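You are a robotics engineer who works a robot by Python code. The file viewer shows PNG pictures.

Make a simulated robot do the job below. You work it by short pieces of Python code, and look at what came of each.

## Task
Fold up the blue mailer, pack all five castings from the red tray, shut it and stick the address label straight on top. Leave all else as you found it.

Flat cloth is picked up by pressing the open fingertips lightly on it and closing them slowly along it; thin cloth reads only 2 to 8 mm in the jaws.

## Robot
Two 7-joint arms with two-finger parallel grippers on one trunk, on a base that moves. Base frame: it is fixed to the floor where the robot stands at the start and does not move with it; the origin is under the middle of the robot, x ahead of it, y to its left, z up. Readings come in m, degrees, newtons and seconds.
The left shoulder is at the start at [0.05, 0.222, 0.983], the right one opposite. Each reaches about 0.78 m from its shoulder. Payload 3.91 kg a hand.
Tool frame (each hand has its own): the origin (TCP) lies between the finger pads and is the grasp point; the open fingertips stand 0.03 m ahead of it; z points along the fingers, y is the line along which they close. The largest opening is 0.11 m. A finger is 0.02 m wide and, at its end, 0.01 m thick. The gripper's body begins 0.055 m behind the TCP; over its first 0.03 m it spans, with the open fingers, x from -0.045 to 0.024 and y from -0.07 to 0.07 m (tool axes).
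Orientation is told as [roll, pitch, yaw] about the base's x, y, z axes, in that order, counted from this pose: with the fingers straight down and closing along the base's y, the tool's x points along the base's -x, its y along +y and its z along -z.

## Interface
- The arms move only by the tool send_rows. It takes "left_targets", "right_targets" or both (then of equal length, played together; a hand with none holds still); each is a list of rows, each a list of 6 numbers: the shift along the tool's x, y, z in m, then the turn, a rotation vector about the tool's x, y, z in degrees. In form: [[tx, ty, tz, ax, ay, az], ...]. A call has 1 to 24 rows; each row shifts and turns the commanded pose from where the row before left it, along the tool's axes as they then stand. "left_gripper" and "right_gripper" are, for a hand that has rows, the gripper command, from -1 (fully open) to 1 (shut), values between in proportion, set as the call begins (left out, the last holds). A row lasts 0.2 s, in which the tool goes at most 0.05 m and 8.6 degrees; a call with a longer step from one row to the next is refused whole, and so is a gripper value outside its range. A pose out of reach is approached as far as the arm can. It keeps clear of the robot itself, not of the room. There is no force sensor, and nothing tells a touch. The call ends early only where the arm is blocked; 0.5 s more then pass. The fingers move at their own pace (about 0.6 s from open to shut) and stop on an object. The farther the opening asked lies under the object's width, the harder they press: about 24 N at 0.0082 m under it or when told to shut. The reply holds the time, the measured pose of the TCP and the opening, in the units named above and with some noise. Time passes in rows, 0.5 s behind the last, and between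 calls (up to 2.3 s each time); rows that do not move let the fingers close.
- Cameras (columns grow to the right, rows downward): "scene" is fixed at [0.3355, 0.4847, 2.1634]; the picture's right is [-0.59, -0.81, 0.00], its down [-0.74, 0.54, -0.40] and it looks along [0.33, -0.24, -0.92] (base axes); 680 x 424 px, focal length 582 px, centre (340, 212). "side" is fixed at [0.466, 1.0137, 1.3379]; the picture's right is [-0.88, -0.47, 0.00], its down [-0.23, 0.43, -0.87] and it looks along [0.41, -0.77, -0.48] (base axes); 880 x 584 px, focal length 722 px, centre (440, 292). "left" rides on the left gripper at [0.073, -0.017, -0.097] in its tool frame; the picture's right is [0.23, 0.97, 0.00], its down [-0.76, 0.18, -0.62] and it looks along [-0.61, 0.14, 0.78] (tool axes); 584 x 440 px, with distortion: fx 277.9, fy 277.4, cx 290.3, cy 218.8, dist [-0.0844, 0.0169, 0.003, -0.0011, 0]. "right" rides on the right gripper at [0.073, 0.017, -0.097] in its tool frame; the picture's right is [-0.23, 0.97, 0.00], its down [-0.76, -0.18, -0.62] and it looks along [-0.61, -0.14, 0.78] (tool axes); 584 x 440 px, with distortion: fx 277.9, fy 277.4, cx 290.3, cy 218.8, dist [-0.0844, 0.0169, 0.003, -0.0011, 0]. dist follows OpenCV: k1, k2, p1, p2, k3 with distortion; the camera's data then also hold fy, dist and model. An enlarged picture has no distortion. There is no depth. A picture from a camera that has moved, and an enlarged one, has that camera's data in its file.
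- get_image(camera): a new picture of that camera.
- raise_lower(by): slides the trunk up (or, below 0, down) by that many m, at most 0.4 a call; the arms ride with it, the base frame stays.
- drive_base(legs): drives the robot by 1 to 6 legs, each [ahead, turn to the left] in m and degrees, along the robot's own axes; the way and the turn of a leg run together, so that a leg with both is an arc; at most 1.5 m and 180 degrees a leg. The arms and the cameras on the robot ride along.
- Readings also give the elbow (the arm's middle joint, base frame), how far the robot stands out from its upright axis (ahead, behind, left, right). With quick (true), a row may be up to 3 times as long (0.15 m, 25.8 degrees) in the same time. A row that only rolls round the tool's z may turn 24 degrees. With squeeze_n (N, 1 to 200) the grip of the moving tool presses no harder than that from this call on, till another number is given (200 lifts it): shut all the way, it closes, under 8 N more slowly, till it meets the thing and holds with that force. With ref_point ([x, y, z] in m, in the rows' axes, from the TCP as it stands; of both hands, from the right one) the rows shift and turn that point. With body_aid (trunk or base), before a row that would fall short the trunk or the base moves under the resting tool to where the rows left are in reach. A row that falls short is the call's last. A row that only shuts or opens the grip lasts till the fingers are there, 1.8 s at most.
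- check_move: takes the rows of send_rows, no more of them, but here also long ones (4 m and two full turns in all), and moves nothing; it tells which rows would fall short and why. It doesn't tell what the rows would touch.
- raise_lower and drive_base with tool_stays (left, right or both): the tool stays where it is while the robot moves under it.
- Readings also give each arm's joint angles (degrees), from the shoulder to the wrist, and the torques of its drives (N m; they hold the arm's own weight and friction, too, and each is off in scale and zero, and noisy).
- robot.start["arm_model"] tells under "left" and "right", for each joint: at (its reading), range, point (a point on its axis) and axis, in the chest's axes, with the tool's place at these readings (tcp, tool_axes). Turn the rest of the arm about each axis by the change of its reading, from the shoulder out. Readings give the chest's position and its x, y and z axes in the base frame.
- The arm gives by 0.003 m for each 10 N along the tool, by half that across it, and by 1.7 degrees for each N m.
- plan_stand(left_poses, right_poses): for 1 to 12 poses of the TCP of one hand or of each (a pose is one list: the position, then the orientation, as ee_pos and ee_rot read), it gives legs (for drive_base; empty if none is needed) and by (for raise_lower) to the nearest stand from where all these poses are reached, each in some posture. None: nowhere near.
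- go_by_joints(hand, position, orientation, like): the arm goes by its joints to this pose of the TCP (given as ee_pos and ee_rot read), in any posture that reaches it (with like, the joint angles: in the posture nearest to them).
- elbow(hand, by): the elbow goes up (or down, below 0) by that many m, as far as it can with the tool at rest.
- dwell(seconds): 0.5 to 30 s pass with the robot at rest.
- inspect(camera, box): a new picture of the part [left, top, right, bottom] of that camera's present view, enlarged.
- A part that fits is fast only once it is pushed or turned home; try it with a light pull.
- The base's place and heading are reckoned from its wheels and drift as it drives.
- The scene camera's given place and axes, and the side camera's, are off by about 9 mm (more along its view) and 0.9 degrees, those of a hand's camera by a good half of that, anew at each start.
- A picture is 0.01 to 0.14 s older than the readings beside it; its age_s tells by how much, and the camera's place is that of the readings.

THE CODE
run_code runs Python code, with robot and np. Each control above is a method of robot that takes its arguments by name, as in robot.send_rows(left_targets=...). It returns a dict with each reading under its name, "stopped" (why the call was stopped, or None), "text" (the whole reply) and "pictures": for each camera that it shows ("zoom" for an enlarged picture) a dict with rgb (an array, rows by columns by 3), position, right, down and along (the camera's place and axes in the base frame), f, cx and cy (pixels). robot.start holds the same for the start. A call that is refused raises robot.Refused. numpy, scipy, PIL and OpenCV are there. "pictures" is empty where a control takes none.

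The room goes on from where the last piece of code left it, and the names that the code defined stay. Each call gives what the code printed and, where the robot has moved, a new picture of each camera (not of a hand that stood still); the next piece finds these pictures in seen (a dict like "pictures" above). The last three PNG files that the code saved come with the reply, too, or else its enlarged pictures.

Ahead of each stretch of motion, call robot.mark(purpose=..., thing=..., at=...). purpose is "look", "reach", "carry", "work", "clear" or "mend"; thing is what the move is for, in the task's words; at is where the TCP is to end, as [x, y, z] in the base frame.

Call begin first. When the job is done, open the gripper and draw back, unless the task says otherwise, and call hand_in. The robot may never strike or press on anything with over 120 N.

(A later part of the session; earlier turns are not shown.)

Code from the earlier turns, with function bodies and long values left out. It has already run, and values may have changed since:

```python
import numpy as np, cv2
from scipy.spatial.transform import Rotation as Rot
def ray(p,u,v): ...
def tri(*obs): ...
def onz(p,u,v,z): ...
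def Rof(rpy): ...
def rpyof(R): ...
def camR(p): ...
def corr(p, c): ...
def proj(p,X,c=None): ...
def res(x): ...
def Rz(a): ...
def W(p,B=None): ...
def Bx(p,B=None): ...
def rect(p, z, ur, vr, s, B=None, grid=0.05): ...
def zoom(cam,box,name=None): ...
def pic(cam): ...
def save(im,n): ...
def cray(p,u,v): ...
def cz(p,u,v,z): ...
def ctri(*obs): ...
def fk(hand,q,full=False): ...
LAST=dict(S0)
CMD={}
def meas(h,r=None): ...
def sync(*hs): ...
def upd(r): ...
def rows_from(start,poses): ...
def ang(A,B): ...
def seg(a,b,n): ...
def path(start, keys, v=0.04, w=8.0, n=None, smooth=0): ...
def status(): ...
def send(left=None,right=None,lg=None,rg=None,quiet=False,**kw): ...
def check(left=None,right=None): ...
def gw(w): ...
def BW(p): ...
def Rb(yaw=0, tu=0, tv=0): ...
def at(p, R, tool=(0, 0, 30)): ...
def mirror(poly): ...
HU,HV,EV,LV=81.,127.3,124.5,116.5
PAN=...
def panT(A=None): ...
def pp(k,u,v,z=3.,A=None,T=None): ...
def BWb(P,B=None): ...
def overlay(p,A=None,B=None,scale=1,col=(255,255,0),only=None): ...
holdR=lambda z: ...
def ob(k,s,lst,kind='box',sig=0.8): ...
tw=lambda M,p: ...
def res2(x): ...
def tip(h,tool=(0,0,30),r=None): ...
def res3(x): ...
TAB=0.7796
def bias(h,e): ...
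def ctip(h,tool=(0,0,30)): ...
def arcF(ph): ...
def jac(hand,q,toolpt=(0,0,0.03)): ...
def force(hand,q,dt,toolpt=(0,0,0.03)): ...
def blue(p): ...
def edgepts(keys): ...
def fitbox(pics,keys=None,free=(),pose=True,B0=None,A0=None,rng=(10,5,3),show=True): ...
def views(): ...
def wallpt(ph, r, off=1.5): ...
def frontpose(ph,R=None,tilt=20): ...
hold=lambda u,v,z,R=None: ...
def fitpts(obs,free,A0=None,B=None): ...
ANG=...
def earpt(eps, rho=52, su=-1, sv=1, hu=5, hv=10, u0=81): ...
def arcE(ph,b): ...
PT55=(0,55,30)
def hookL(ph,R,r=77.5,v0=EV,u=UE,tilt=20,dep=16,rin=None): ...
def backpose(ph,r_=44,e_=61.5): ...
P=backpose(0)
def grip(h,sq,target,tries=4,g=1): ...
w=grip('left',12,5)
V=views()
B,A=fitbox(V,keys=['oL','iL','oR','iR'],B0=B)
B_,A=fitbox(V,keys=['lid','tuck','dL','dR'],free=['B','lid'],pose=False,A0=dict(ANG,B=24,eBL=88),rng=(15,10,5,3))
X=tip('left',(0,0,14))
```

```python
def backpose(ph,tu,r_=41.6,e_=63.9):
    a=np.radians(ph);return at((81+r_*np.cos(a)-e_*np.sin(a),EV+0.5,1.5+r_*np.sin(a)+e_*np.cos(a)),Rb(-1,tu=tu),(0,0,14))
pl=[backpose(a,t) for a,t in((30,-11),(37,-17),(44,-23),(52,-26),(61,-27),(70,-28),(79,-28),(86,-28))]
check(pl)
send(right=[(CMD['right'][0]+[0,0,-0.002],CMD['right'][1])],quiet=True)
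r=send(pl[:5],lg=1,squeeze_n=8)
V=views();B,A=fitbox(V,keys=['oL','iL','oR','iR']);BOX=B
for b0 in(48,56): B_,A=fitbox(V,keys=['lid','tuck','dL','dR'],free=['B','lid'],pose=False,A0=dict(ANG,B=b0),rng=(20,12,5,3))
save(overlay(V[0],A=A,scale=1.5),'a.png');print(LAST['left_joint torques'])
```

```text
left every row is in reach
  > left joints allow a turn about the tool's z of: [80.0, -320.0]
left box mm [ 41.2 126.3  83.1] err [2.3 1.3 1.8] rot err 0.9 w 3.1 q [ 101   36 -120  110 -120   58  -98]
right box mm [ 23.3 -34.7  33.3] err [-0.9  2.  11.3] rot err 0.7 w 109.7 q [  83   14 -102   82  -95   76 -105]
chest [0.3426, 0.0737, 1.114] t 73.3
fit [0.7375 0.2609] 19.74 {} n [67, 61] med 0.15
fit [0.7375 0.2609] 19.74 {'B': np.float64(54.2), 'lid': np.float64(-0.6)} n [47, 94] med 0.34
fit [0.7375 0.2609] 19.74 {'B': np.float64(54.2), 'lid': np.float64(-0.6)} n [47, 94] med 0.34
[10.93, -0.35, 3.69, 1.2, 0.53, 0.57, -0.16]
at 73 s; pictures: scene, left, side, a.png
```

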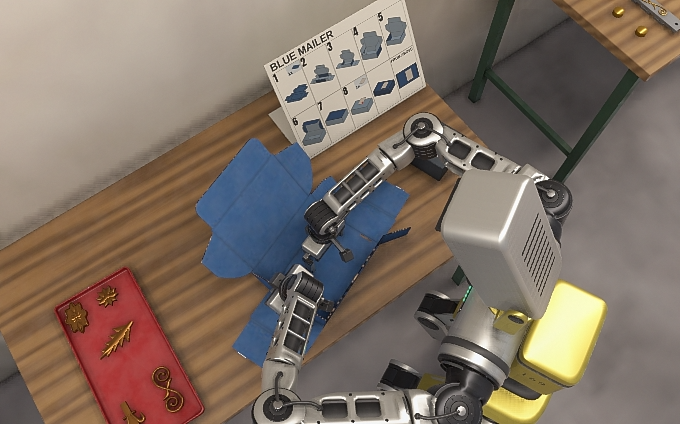

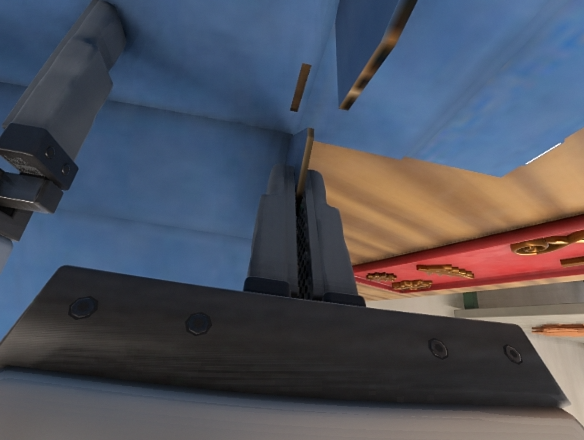

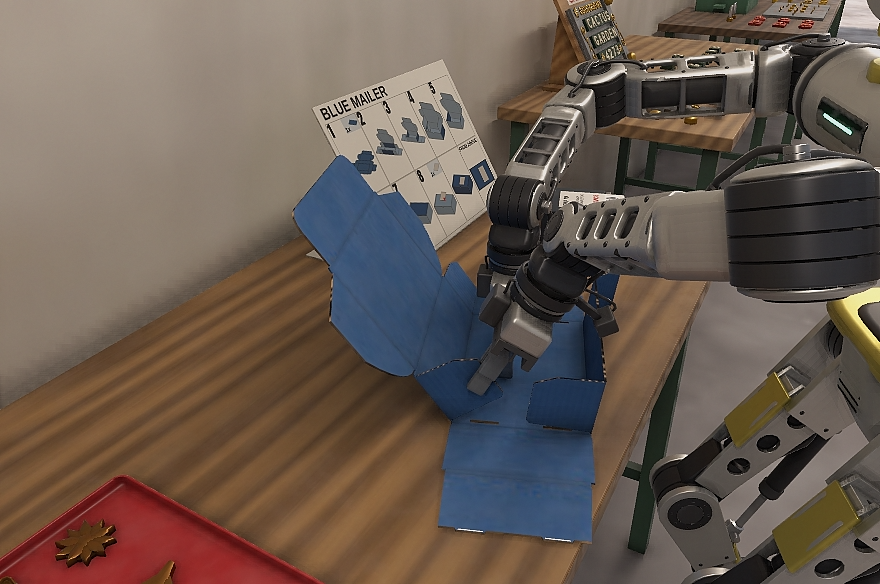

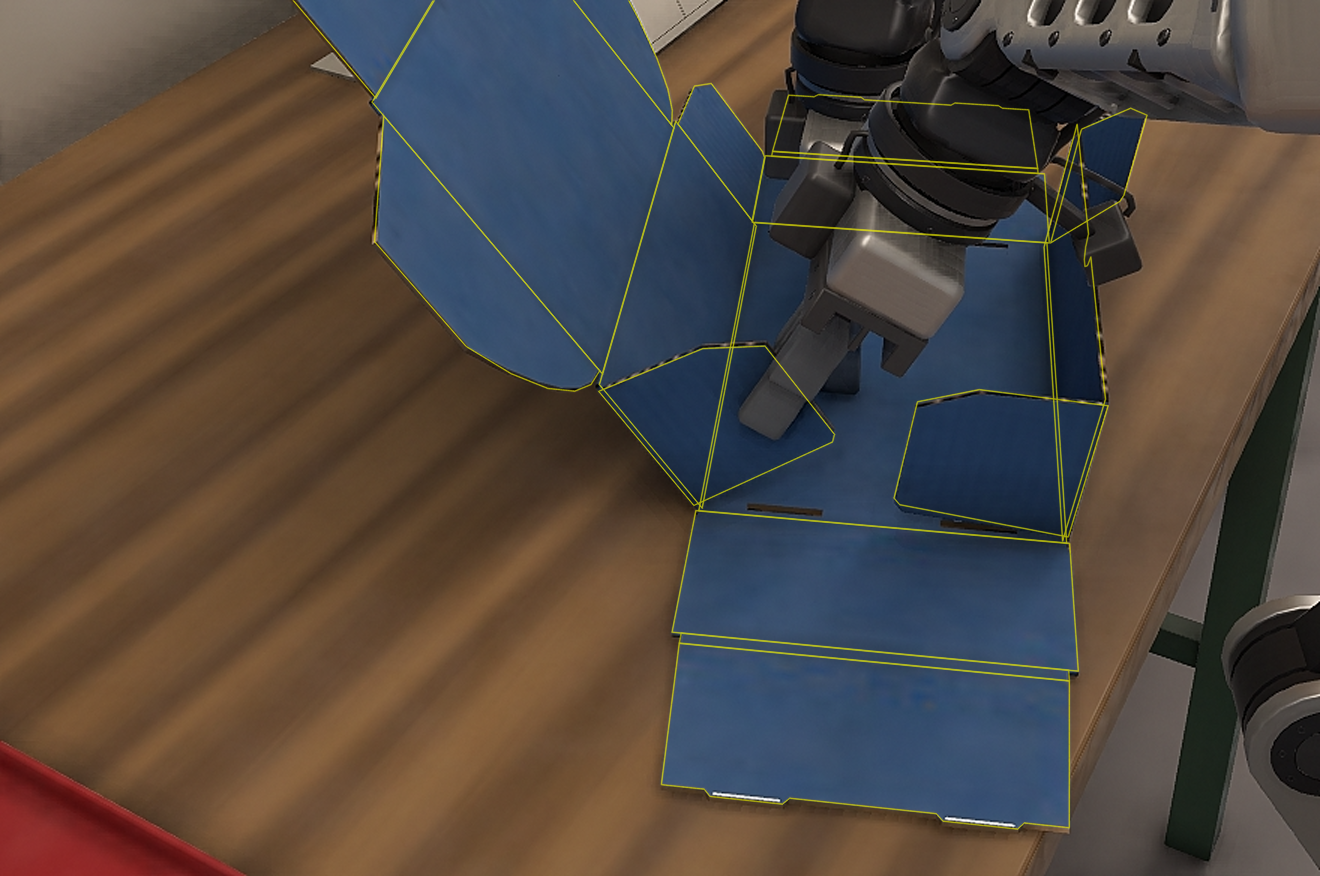

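```python
ANG.update(A)
X=tip('left',(0,0,14));q=np.linalg.inv(panT()['eBL'])@[*X,1];print(q)
r_,e_=q[0]-81,q[1]-EV
pl=[backpose(a,-28,r_,e_) for a in(64,73,82,88,90)]
r=send(pl)
def views(): return [zoom('side',[250,130,700,570]),zoom('scene',[165,130,425,385])]
V=views();B,A=fitbox(V,keys=['oL','iL','oR','iR']);BOX=B
for b0 in(78,86): B_,A=fitbox(V,keys=['lid','tuck','dL','dR'],free=['B','lid'],pose=False,A0=dict(ANG,B=b0),rng=(20,12,5,3))
save(overlay(V[0],A=A,scale=1.5),'a.png');print(LAST['left_joint torques'])
```

```text
[117.8047 191.8582   2.1687   1.    ]
  > left joints allow a turn about the tool's z of: [100.0, -320.0]
left box mm [  8.  126.3  54.6] err [0.9 1.3 3.9] rot err 1.0 w 3.0 q [  97   38 -122  116 -130   59  -89]
right box mm [ 23.4 -34.8  33.3] err [-0.9  2.  11.3] rot err 0.7 w 109.7 q [  83   14 -102   82  -95   76 -105]
chest [0.3423, 0.0736, 1.1141] t 74.5
fit [0.7374 0.2609] 19.75 {} n [67, 52] med 0.15
fit [0.7374 0.2609] 19.75 {'B': np.float64(78.4), 'lid': np.float64(1.0)} n [78, 92] med 0.35
fit [0.7374 0.2609] 19.75 {'B': np.float64(78.4), 'lid': np.float64(1.0)} n [78, 92] med 0.35
[7.26, 0.36, 2.42, 0.89, 0.59, -0.21, -0.18]
at 75 s; pictures: scene, left, side, a.png
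```

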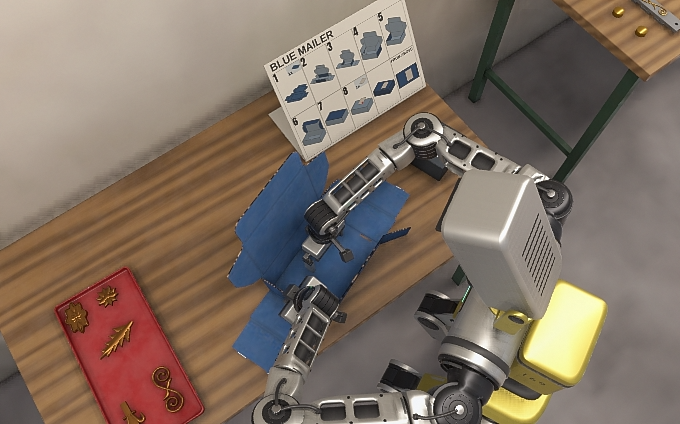

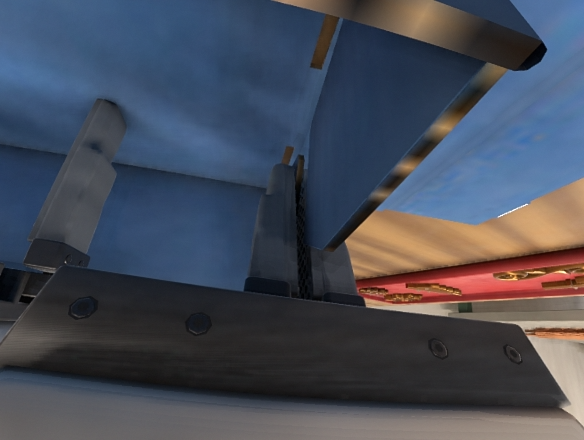

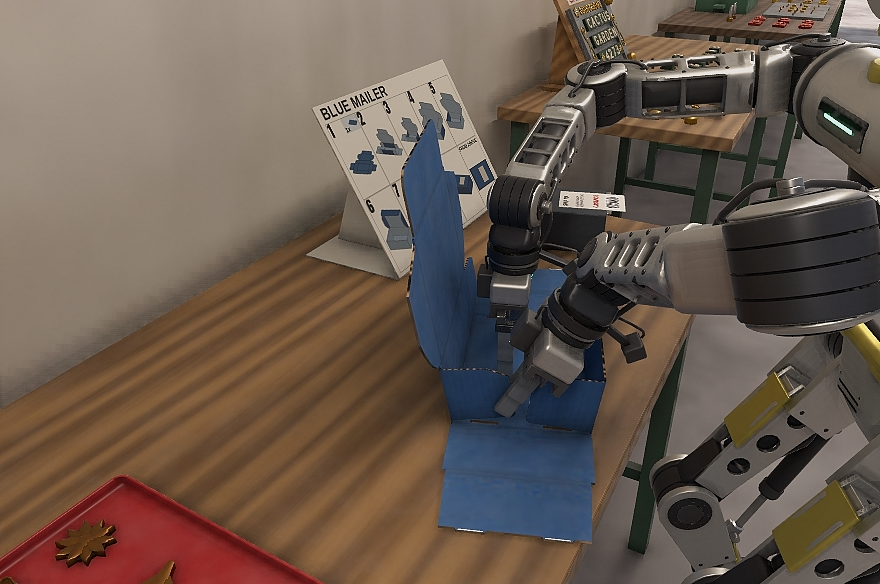

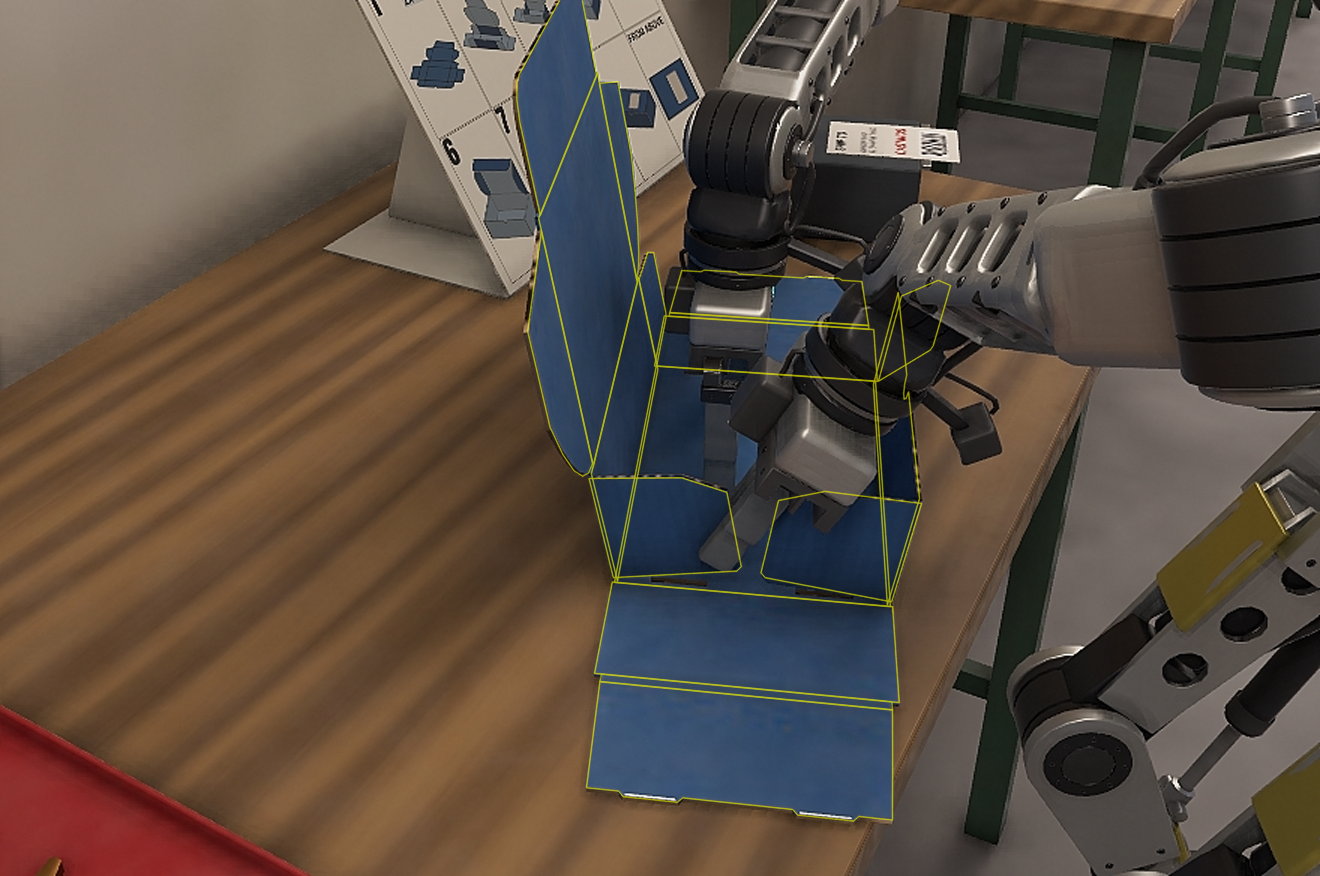

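```python
ANG.update(A)
from scipy.spatial import cKDTree
def boxpts(lo,hi,s=4.):
    g=[np.linspace(a,b,max(2,int(np.ceil(abs(b-a)/s))+1)) for a,b in zip(lo,hi)];G=np.stack(np.meshgrid(*g,indexing='ij'),-1)
    m=np.zeros(G.shape[:3],bool);m[[0,-1]]=1;m[:,[0,-1]]=1;m[:,:,[0,-1]]=1;return G[m]
def sph(c,r,n=300):
    i=np.arange(n)+.5;ph=np.arccos(1-2*i/n);th=np.pi*(1+5**.5)*i;return np.array(c)+r*np.stack([np.cos(th)*np.sin(ph),np.sin(th)*np.sin(ph),np.cos(ph)],1)
_HC={}
def handparts(h,w):
    key=(h,round(w))
    if key in _HC: return _HC[key]
    s=-1 if h=='left' else 1;P={}
    for n,g in(('f+',1),('f-',-1)):
        P[n]=np.vstack([boxpts((-10,g*w/2,6),(10,g*(w/2+10),30),2.5),boxpts((-10.5,g*w/2,-33),(10.5,g*(w/2+14),6),3),boxpts((-14,g*w/2,-47),(14,g*(w/2+15),-33)),boxpts((-14,g*w/2,-70),(14,g*(w/2+15),-47))])
    P['body']=np.vstack([boxpts((-24,-57,-112),(24,57,-55)),boxpts((-45,-18,-102),(-24,18,-55))])
    t=np.linspace(0,2*np.pi,40);P['wrist']=np.vstack([np.stack([38*np.cos(t),38*np.sin(t),0*t+z],1) for z in np.arange(-160,-107,8)]+[sph((0,0,-190),45)])
    al=np.array([-0.61,s*-0.14,0.78]);rt=np.array([-0.23*s,0.97,0]);dn=np.cross(al,rt);c=np.array([73,17*s,-97])-al*13
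    P['cam']=np.vstack([boxpts((-15,-15,-14),(15,15,14))@np.array([rt,dn,al])+c]+[sph(p,7,20) for p in np.linspace((36,8*s,-132),c,6)])
    _HC[key]=P;return P
def tobox(pose,pts): return (Bx(pose[0]+pts/1000@pose[1].T)-[0,0,TAB])*1000
def polydist(q,poly):
    a=np.array(poly,float);b=np.roll(a,-1,0);d=b-a
    t=np.clip(((q[:,None]-a)*d).sum(2)/np.maximum((d*d).sum(1),1e-9),0,1);D=np.linalg.norm(q[:,None]-a-t[...,None]*d,axis=2).min(1)
    y=q[:,None,1];x=q[:,None,0];dy=np.where(d[:,1]==0,1e-9,d[:,1]);ins=(((a[:,1]>y)!=(b[:,1]>y))&(x<a[:,0]+(y-a[:,1])*d[:,0]/dy)).sum(1)%2==1
    return np.where(ins,0,D)
DISP=(np.array([0.819,-0.162]),17.0)
def envdist(Xw):
    out={}
    q=(Xw-np.r_[DISP[0],0])@Rz(DISP[1]);d=np.stack([np.abs(q[:,0]+0.008)-0.072,np.abs(q[:,1])-0.056,q[:,2]-0.857],1);out['disp']=np.linalg.norm(np.maximum(d,0),axis=1).min()*1000
    dn=(1.005-Xw[:,0])*0.883+(Xw[:,2]-TAB)*0.47;d=np.stack([dn,Xw[:,1]-0.127,Xw[:,2]-1.03,1.005-Xw[:,0]],1);out['card']=np.linalg.norm(np.maximum(d[:,:3],0),axis=1).min()*1000
    d=np.stack([np.abs(Xw[:,0]-0.84)-0.218,np.abs(Xw[:,1]-0.77)-0.11,Xw[:,2]-0.802],1);out['tray']=np.linalg.norm(np.maximum(d,0),axis=1).min()*1000
    on=Xw[:,0]>0.567;out['table']=(Xw[on,2].min()-TAB)*1000 if on.any() else 99
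    return out
def clear(h,pose,w,A=None,other=None,lim=12,skip=()):
    T=panT(A);out=[]
    for n,pts in handparts(h,w).items():
        X=tobox(pose,pts)
        for k in PAN:
            if k in skip: continue
            q=(X-T[k][:3,3])@T[k][:3,:3];dz=np.abs(q[:,2]-1.5);m=dz<lim+2
            if m.any():
                d=np.hypot(polydist(q[m,:2],PAN[k][3]),np.maximum(dz[m]-1.5,0)).min()
                if d<lim: out.append((n,k,round(d)))
        for k,d in envdist(pose[0]+pts/1000@pose[1].T).items():
            if d<(lim if k=='table' else 2*lim): out.append((n,k,round(d)))
        if other is not None:
            oh='left' if h=='right' else 'right'
            for n2,p2 in handparts(oh,other[1]).items():
                d=cKDTree(tobox(other[0],p2)).query(X,distance_upper_bound=2*lim)[0].min()
                if d<2*lim: out.append((n,'other '+n2,round(d)))
    return out
def audit(h,poses,w,A=None,other='auto',**k):
    oh='left' if h=='right' else 'right'
    for i,p in enumerate(poses):
        o=(meas(oh),LAST[oh+'_width']*1000) if isinstance(other,str) else (other[i] if isinstance(other,list) else other)
        c=clear(h,p,w[i] if np.ndim(w) else w,A[i] if isinstance(A,list) else A,o,**k)
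        if c: print(' ',h,i,' '.join('%s/%s:%d'%x for x in c))
def Rg(yaw,*rots):
    R=Rof([0,0,yaw])
    for ax,a in rots: R=Rot.from_euler('x' if ax=='tv' else 'y' if ax=='tu' else 'z',-a if ax=='tv' else a,degrees=True).as_matrix()@R
    return Rz(BOX[1])@R
def earhold(ph,back=0):
    R=Rg(-90,('tv',-58),('tu',90-ph));p=at(pp('eBR',81+23,-160,1.5,dict(ANG,B=ph,eBR=0)),R);return (p[0]-R[:,2]*back/1000,R)
pr=path(CMD['right'],[at((22,-42,24),Rb(-3)),at((20,-150,50),Rg(-22,('tv',-15))),at((45,-232,62),Rg(-60,('tv',-38),('tu',4))),earhold(ANG['B'],68)],smooth=12,w=8.3)
print(len(pr));audit('right',pr,110);audit('right',[earhold(ANG['B'],b) for b in(50,30,15,0)],30);check(right=pr+[earhold(ANG['B']),earhold(87)])
```

```text
15
  right 6 f+/eBR:10
  right 7 f+/eBR:1
  right 8 f+/eBR:8
  right 3 f+/table:11
right every row is in reach
at 75 s; pictures: scene, side
```

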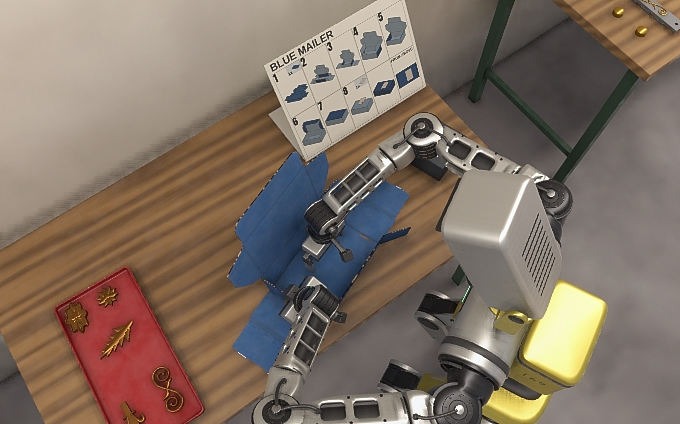

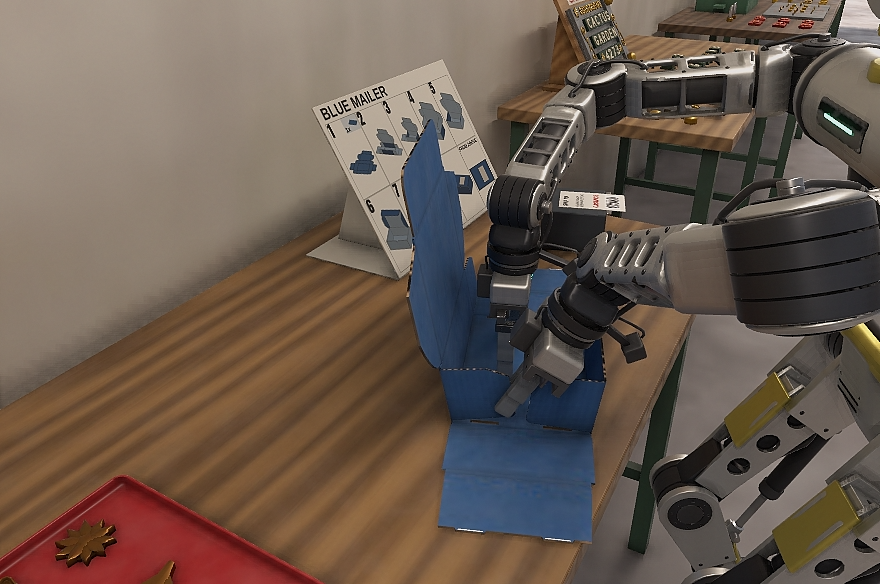

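```python
up=at((23,-40,16),Rb(-3))
pr=path(up,[at((22,-140,40),Rg(-22,('tv',-15))),at((50,-220,60),Rg(-60,('tv',-38),('tu',4))),earhold(ANG['B'],62)],smooth=12,w=8.3)
audit('right',pr,[110,80,45]+[30]*(len(pr)-3))
robot.mark(purpose='reach',thing='blue mailer: right back ear, to hold the back wall',at=list(map(float,earhold(ANG['B'])[0])))
send([CMD['left']],[CMD['right'],CMD['right'],at((24,-37,4),Rb(-3)),up],lg=1,squeeze_n=200)
r=send(right=pr,rg=gw(30))
V=views();B,A=fitbox(V,keys=['oL','iL','oR','iR']);BOX=B
B_,A=fitbox(V,keys=['lid','tuck','dL','dR'],free=['B','lid'],pose=False,rng=(12,5,3));ANG.update(A)
save(overlay(V[1],scale=1.5),'a.png');save(overlay(pic('right'),scale=2),'b.png')
```

```text
right 10 f+/eBR:7
  right 11 f+/eBR:6
  right 12 f+/eBR:7
  > left joints allow a turn about the tool's z of: [100.0, -320.0] | right joints allow a turn about the tool's z of: [280.0, -60.0]
left box mm [  7.9 126.3  54.4] err [0.8 1.4 3.7] rot err 0.7 w 2.2 q [  97   38 -122  117 -130   60  -89]
right box mm [ 22.9 -39.2  46. ] err [-0.1  0.8  0. ] rot err 0.2 w 110.1 q [  84   16 -101   85  -94   77 -103]
chest [0.3441, 0.0733, 1.1146] t 75.7
  > right joints allow a turn about the tool's z of: [280.0, -90.0]
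left box mm [  7.9 126.3  54.4] err [0.8 1.4 3.7] rot err 0.7 w 2.2 q [  98   37 -123  117 -130   59  -89]
right box mm [  97.3 -237.1   71.5] err [ 1.9  0.9 -0.3] rot err 0.4 w 29.6 q [ 68  47 -83  58 -36  75 -86]
chest [0.3442, 0.074, 1.1123] t 78.9
fit [0.7374 0.2609] 19.73 {} n [86, 67] med 0.17
fit [0.7374 0.2609] 19.73 {'B': np.float64(78.8), 'lid': np.float64(0.8)} n [81, 93] med 0.36
at 79 s; pictures: scene, right, side, a.png, b.png
```

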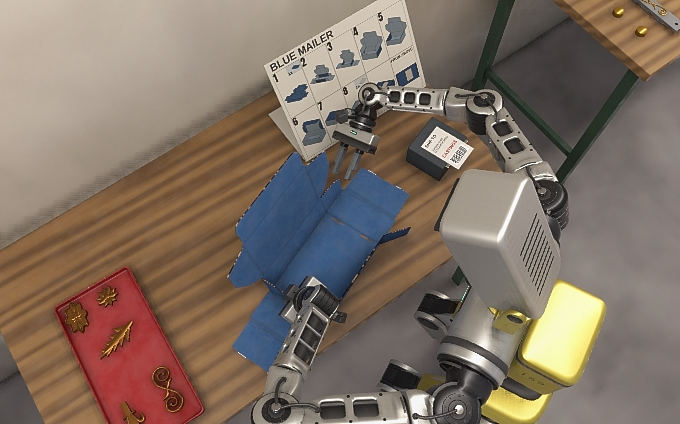

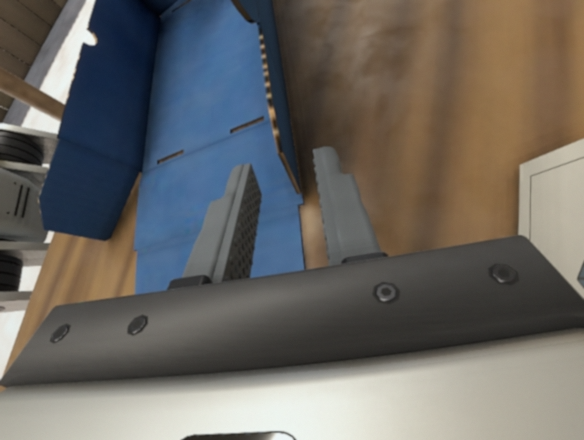

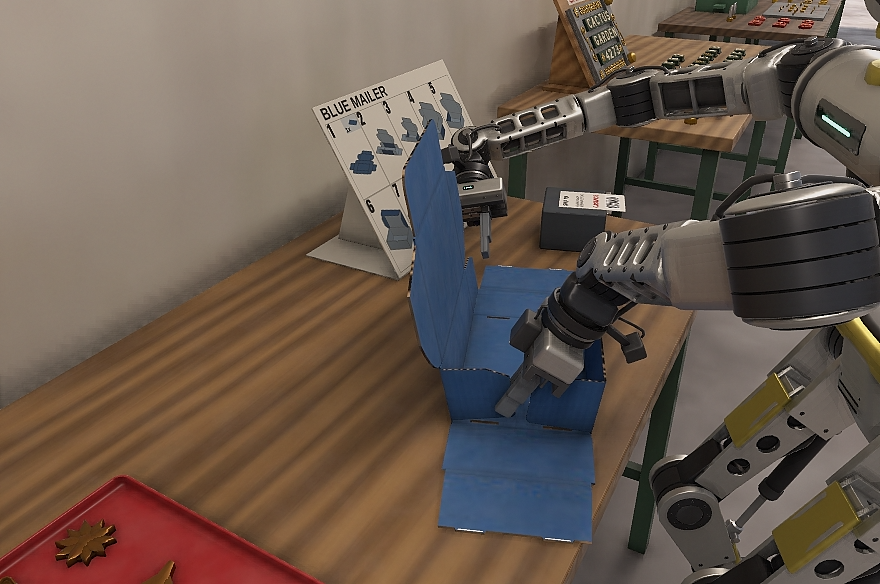

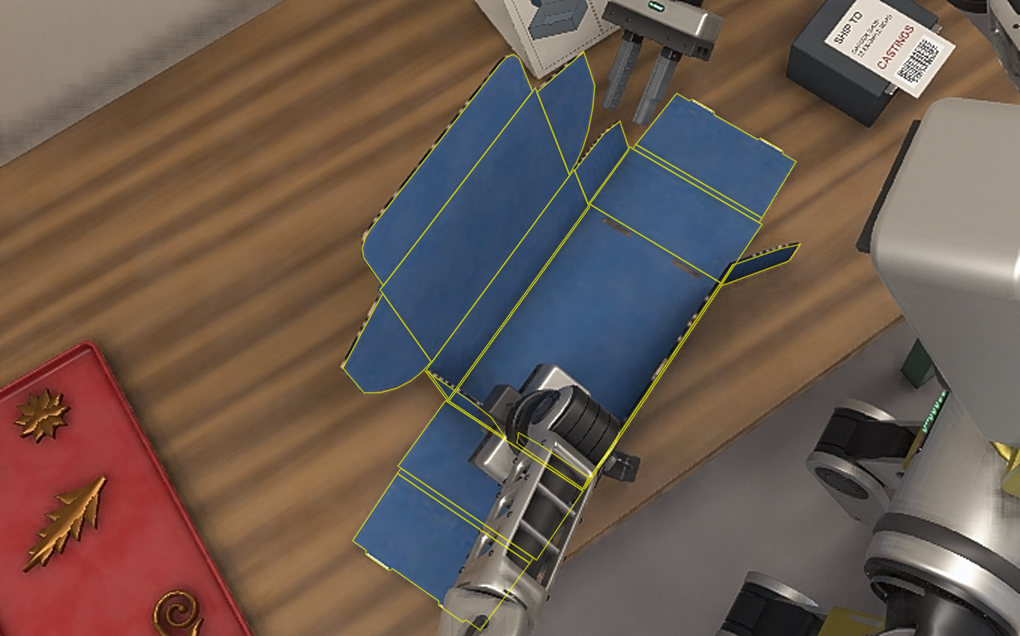

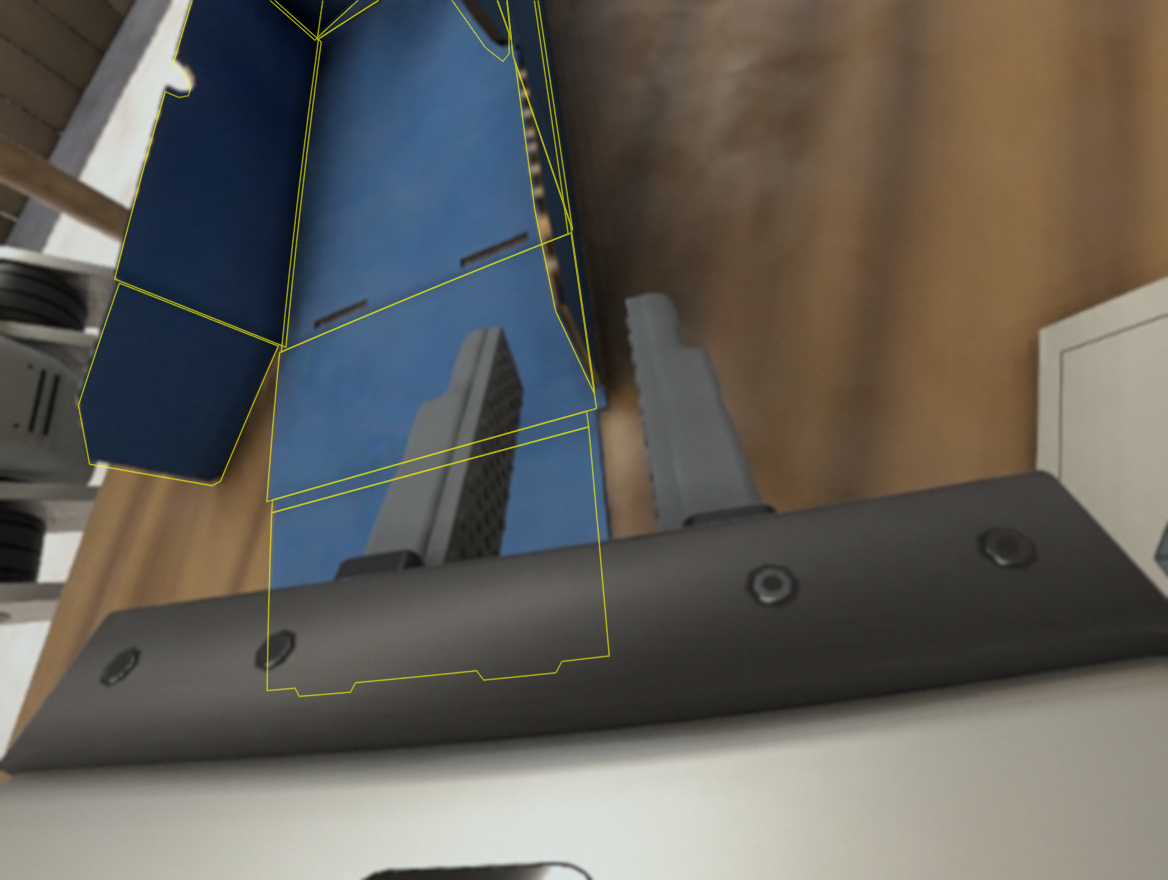

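```python
bias('right',(0.8,0.8,0))
ph=ANG['B']
send(right=[earhold(ph,b) for b in(40,18,4,0)],quiet=True)
w=grip('right',200,5)
V=views();B,A=fitbox(V,keys=['oL','iL','oR','iR'])
RS=Rb(0,tv=3);PS=at((15,293,10),RS,PT55)
P1=(CMD['left'][0]-CMD['left'][1][:,2]*0.05,CMD['left'][1])
P2=at((-5,175,100),Rb(0,tu=-14))
pl=path(CMD['left'],[P1,P2,at((12,235,50),Rb(0,tv=3,tu=-3)),PS],smooth=8)
audit('left',pl,26,dict(ANG,eBL=84));check(pl+[at((15,293,0),RS,PT55)])
```

```text
right width 2.4 calls 1 t 80.7
fit [0.737  0.2609] 19.6 {} n [80, 62] med 0.15
  left 0 f+/eBL:5 f-/eFL:10
  left 1 f-/eFL:6
  left 5 f+/iL:9 f+/table:12 f-/sL:12 f-/iL:11
left every row is in reach
at 81 s; pictures: scene, right, side, 189_zoom.png, 190_zoom.png
```

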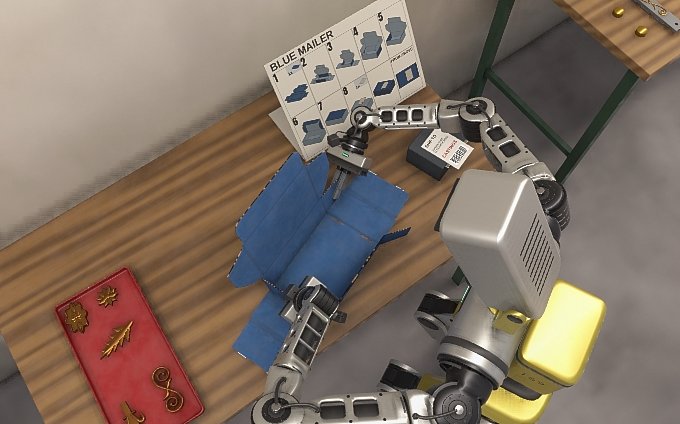

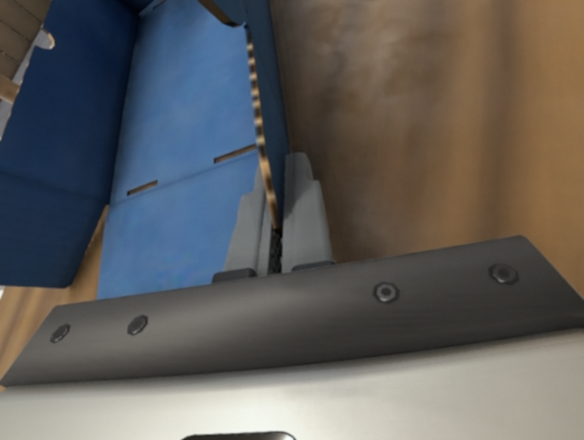

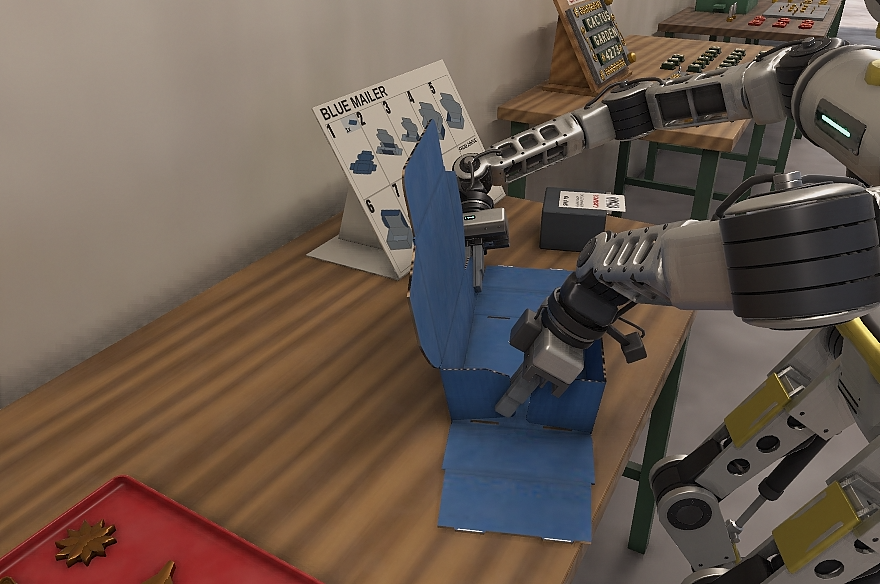

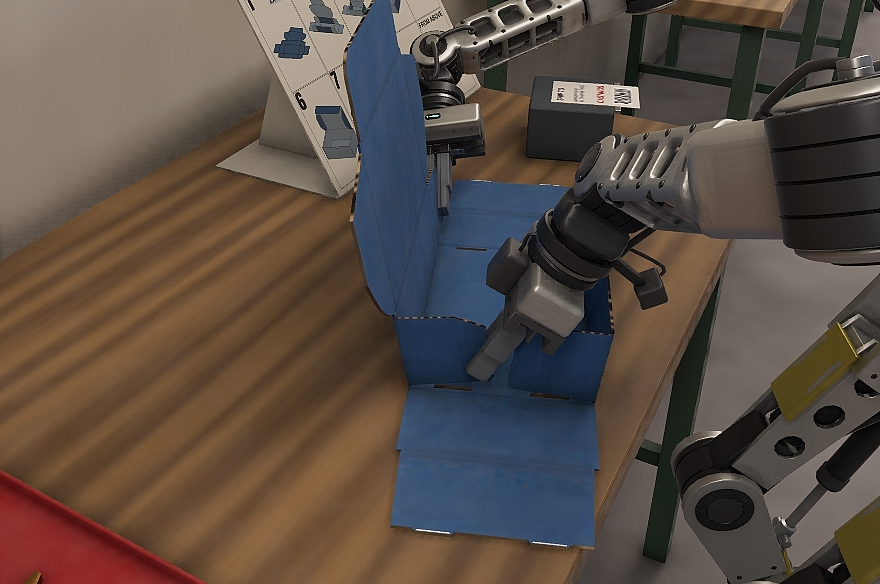

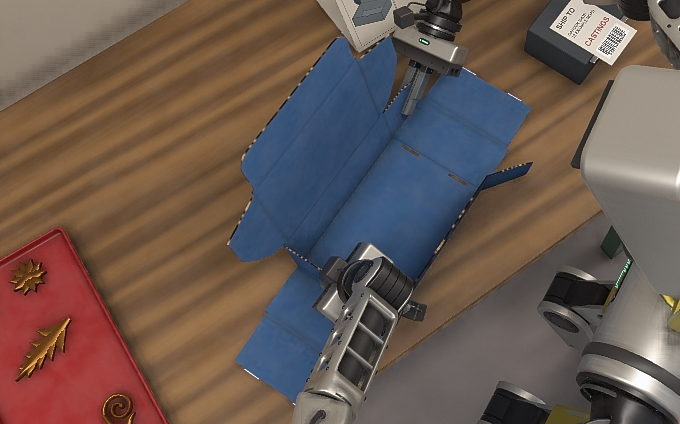

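```python
pl=[CMD['left']]+path(CMD['left'],[P1,at((-12,150,103),Rb(0,tu=-16)),at((2,205,88),Rb(0,tv=1,tu=-8)),PS],smooth=8)
audit('left',pl,110,dict(ANG,eBL=84))
dn=np.array([0,0,-0.001]);prr=[CMD['right']]*4+[(earhold(a)[0]+dn*k,earhold(a)[1]) for a,k in((82,.3),(85,.7),(87.5,1))]
robot.mark(purpose='reach',thing='blue mailer: left side panel',at=list(map(float,PS[0])))
r=send(pl,prr,lg=-1)
V=views();B,A=fitbox(V,keys=['oL','iL','oR','iR']);BOX=B
B_,A=fitbox(V,keys=['lid','tuck','dL','dR'],free=['B','lid'],pose=False,A0=dict(ANG,B=86,eBL=85),rng=(15,8,5,3));ANG.update(A)
save(overlay(V[0],scale=1.5),'a.png');save(overlay(V[1],scale=1.5),'b.png');save(overlay(pic('left'),scale=2),'c.png')
```

```text
left 0 body/eFL:8
  left 5 f-/eBL:12
  left 7 f+/iL:9 f+/table:9
  > left joints allow a turn about the tool's z of: [30.0, -320.0] | right joints allow a turn about the tool's z of: [290.0, -90.0]
left box mm [ 15.4 241.8  43.1] err [0.4 2.1 0.3] rot err 0.2 w 109.8 q [  99   47 -121   93  -83   63 -141]
right box mm [  84.2 -185.7   41.8] err [ 1.5 -0.3  2.4] rot err 0.4 w 2.4 q [ 62  48 -82  70 -40  60 -90]
chest [0.3438, 0.0758, 1.1106] t 84.0
fit [0.7353 0.2606] 20.27 {} n [67, 51] med 0.17
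fit [0.7353 0.2606] 20.27 {'B': np.float64(86.9), 'lid': np.float64(-0.1)} n [80, 80] med 0.36
at 84 s; pictures: scene, right, left, side, a.png, b.png, c.png
```

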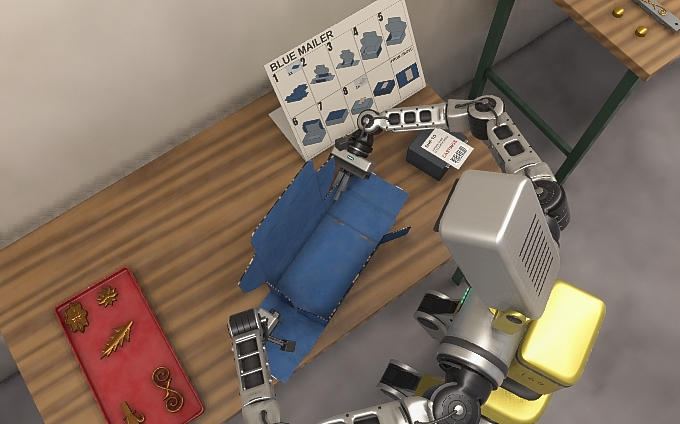

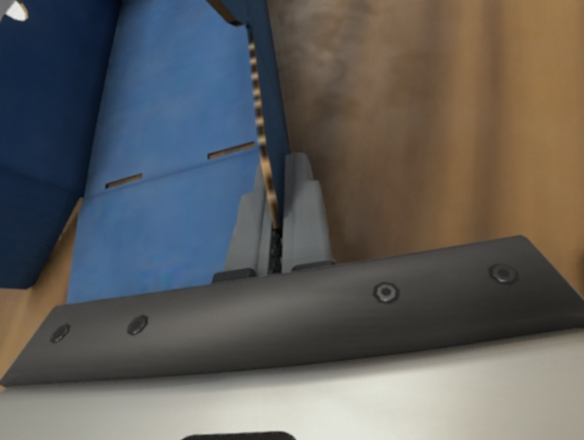

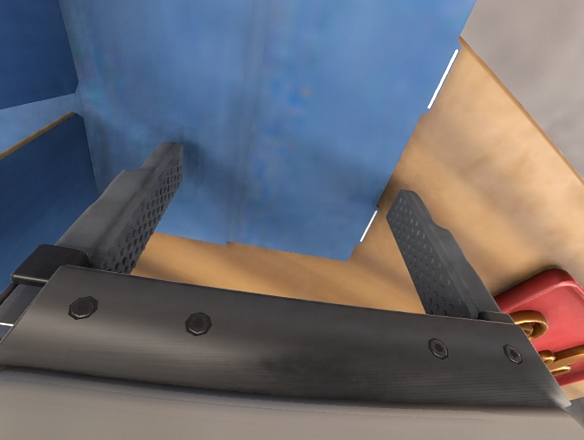

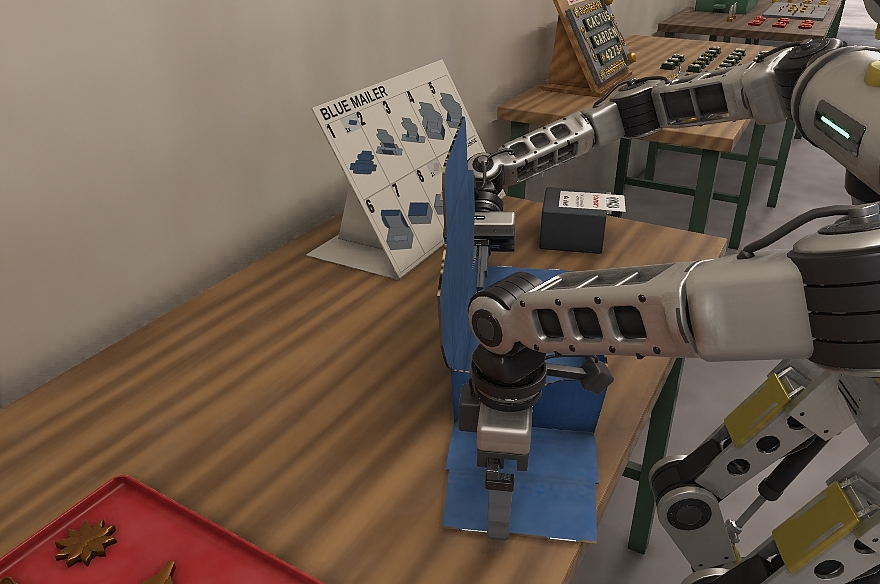

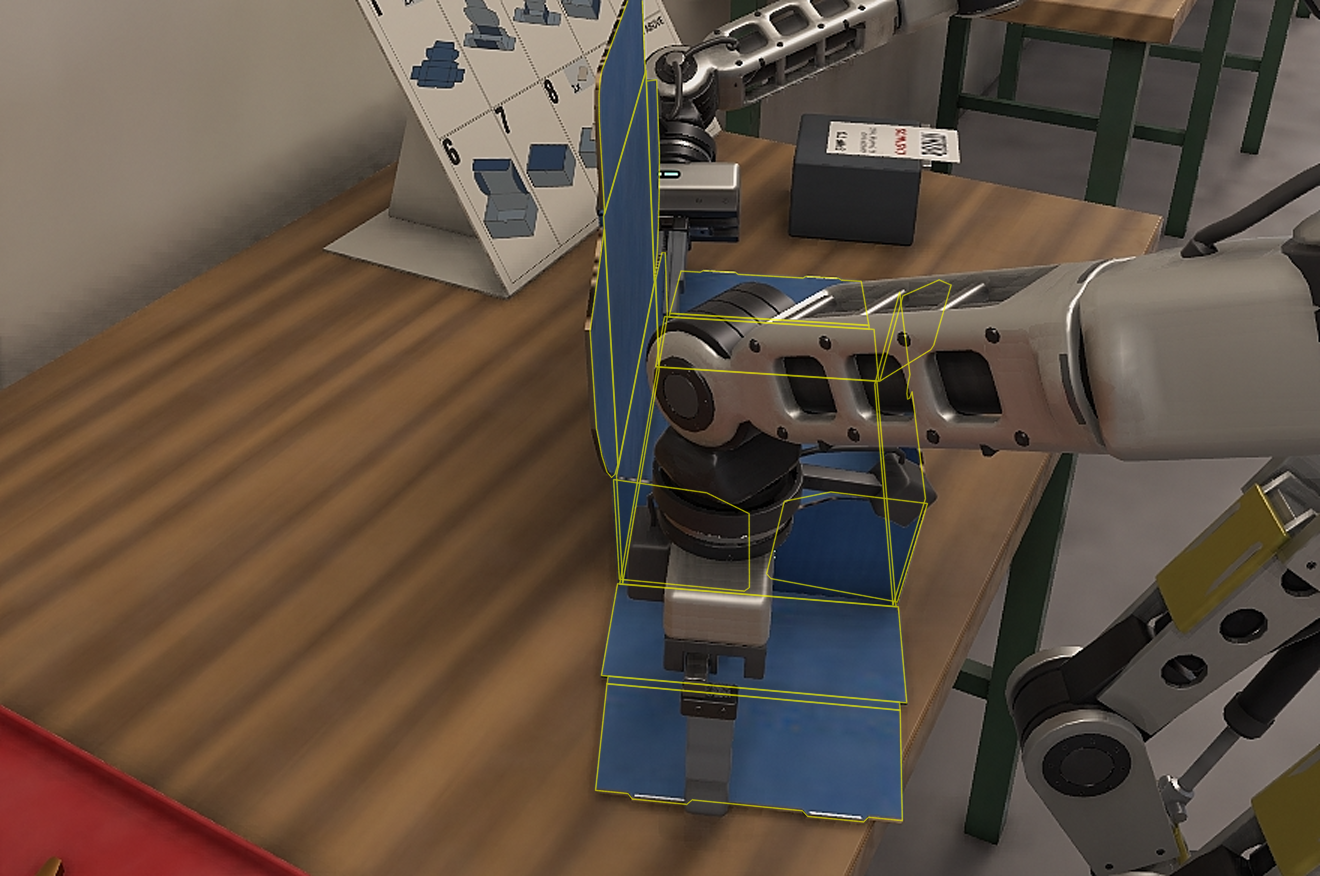

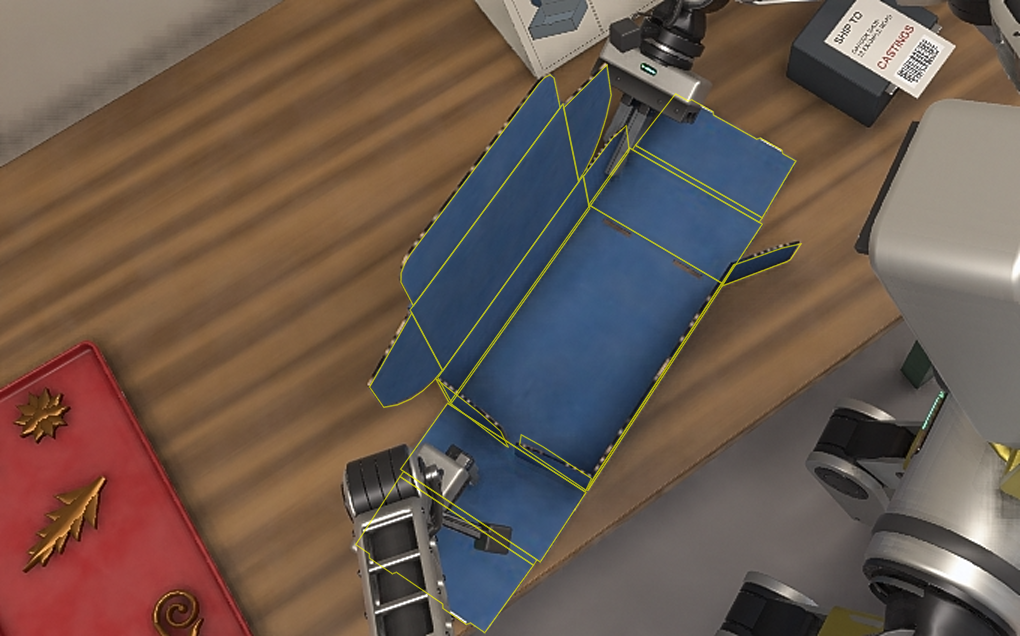

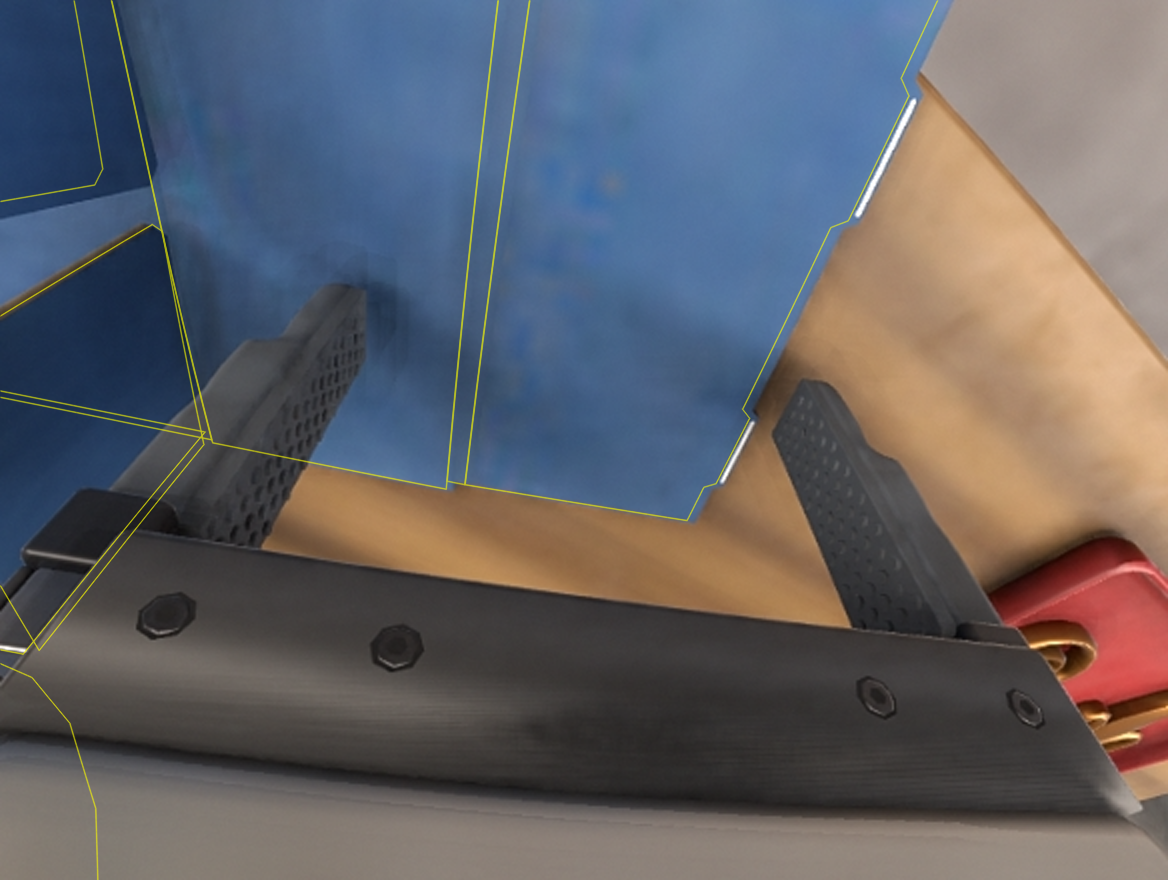

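```python
ANG.update(eFL=86,eBL=85);bias('left',(0.4,1.8,0.3))
RS=Rb(0,tv=3);US=12
P=at((US,291,-0.5),RS,PT55)
robot.mark(purpose='work',thing='blue mailer: raise the left side wall',at=list(map(float,P[0])))
r=send([at((US,291.5,3),RS,PT55),P],quiet=True);print(tip('left',PT55),LAST['left_joint torques'])
r=send([P],lg=1,squeeze_n=3,quiet=True);w=LAST['left_width']*1000;print(w,tip('left',(0,w/2,30)),LAST['left_joint torques'],LAST['clock'])
def arcS(ph,b,sv=1,r=160.3): return (P[0]+Rz(BOX[1])@np.array([0,sv*(-r*(1-np.cos(np.radians(ph)))-b),r*np.sin(np.radians(ph))])/1000,P[1])
if 88<w<106:
    r=send([arcS(a,b) for a,b in((1,0.3),(3.5,0.7),(8,1),(14,1.3),(20,1.6),(26,2),(32,2.3))])
    print(tip('left',(0,LAST['left_width']*500,30)),LAST['left_joint torques'])
V=views();B,A=fitbox(V,keys=['oR','iR','lid','tuck','dL','dR'],free=['B'])
save(overlay(pic('left'),A=dict(ANG,oL=28,sL=3,iL=3),B=B,scale=2),'a.png');save(overlay(V[0],A=dict(ANG,oL=28,sL=3,iL=3),B=B,scale=1.5),'b.png')
```

```text
[ 12.8364 289.8071   0.6493] [12.15, -1.61, 5.22, -0.15, 0.18, -0.33, -0.03]
104.3 [ 11.861  286.6297   1.2313] [12.0, -2.2, 6.48, 0.74, 0.69, -0.93, -0.05] 89.8
  > left joints allow a turn about the tool's z of: [30.0, -310.0]
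left box mm [ 10.7 212.9 117.3] err [-1.3  1.9  0. ] rot err 0.6 w 91.5 q [ 106   47 -118  100  -79   72 -135]
right box mm [  83.3 -189.9   40.9] err [ 0.3 -3.3  1.5] rot err 0.3 w 2.4 q [ 62  48 -82  70 -40  59 -90]
chest [0.3439, 0.0743, 1.1133] t 92.0
[ 10.5475 257.3492  85.4106] [13.12, -2.2, 6.64, -0.04, 0.29, -0.72, -0.09]
fit [0.7361 0.2582] 20.69 {'B': np.float64(87.1)} n [94, 112] med 0.27
at 94 s; pictures: scene, left, side, a.png, b.png
```

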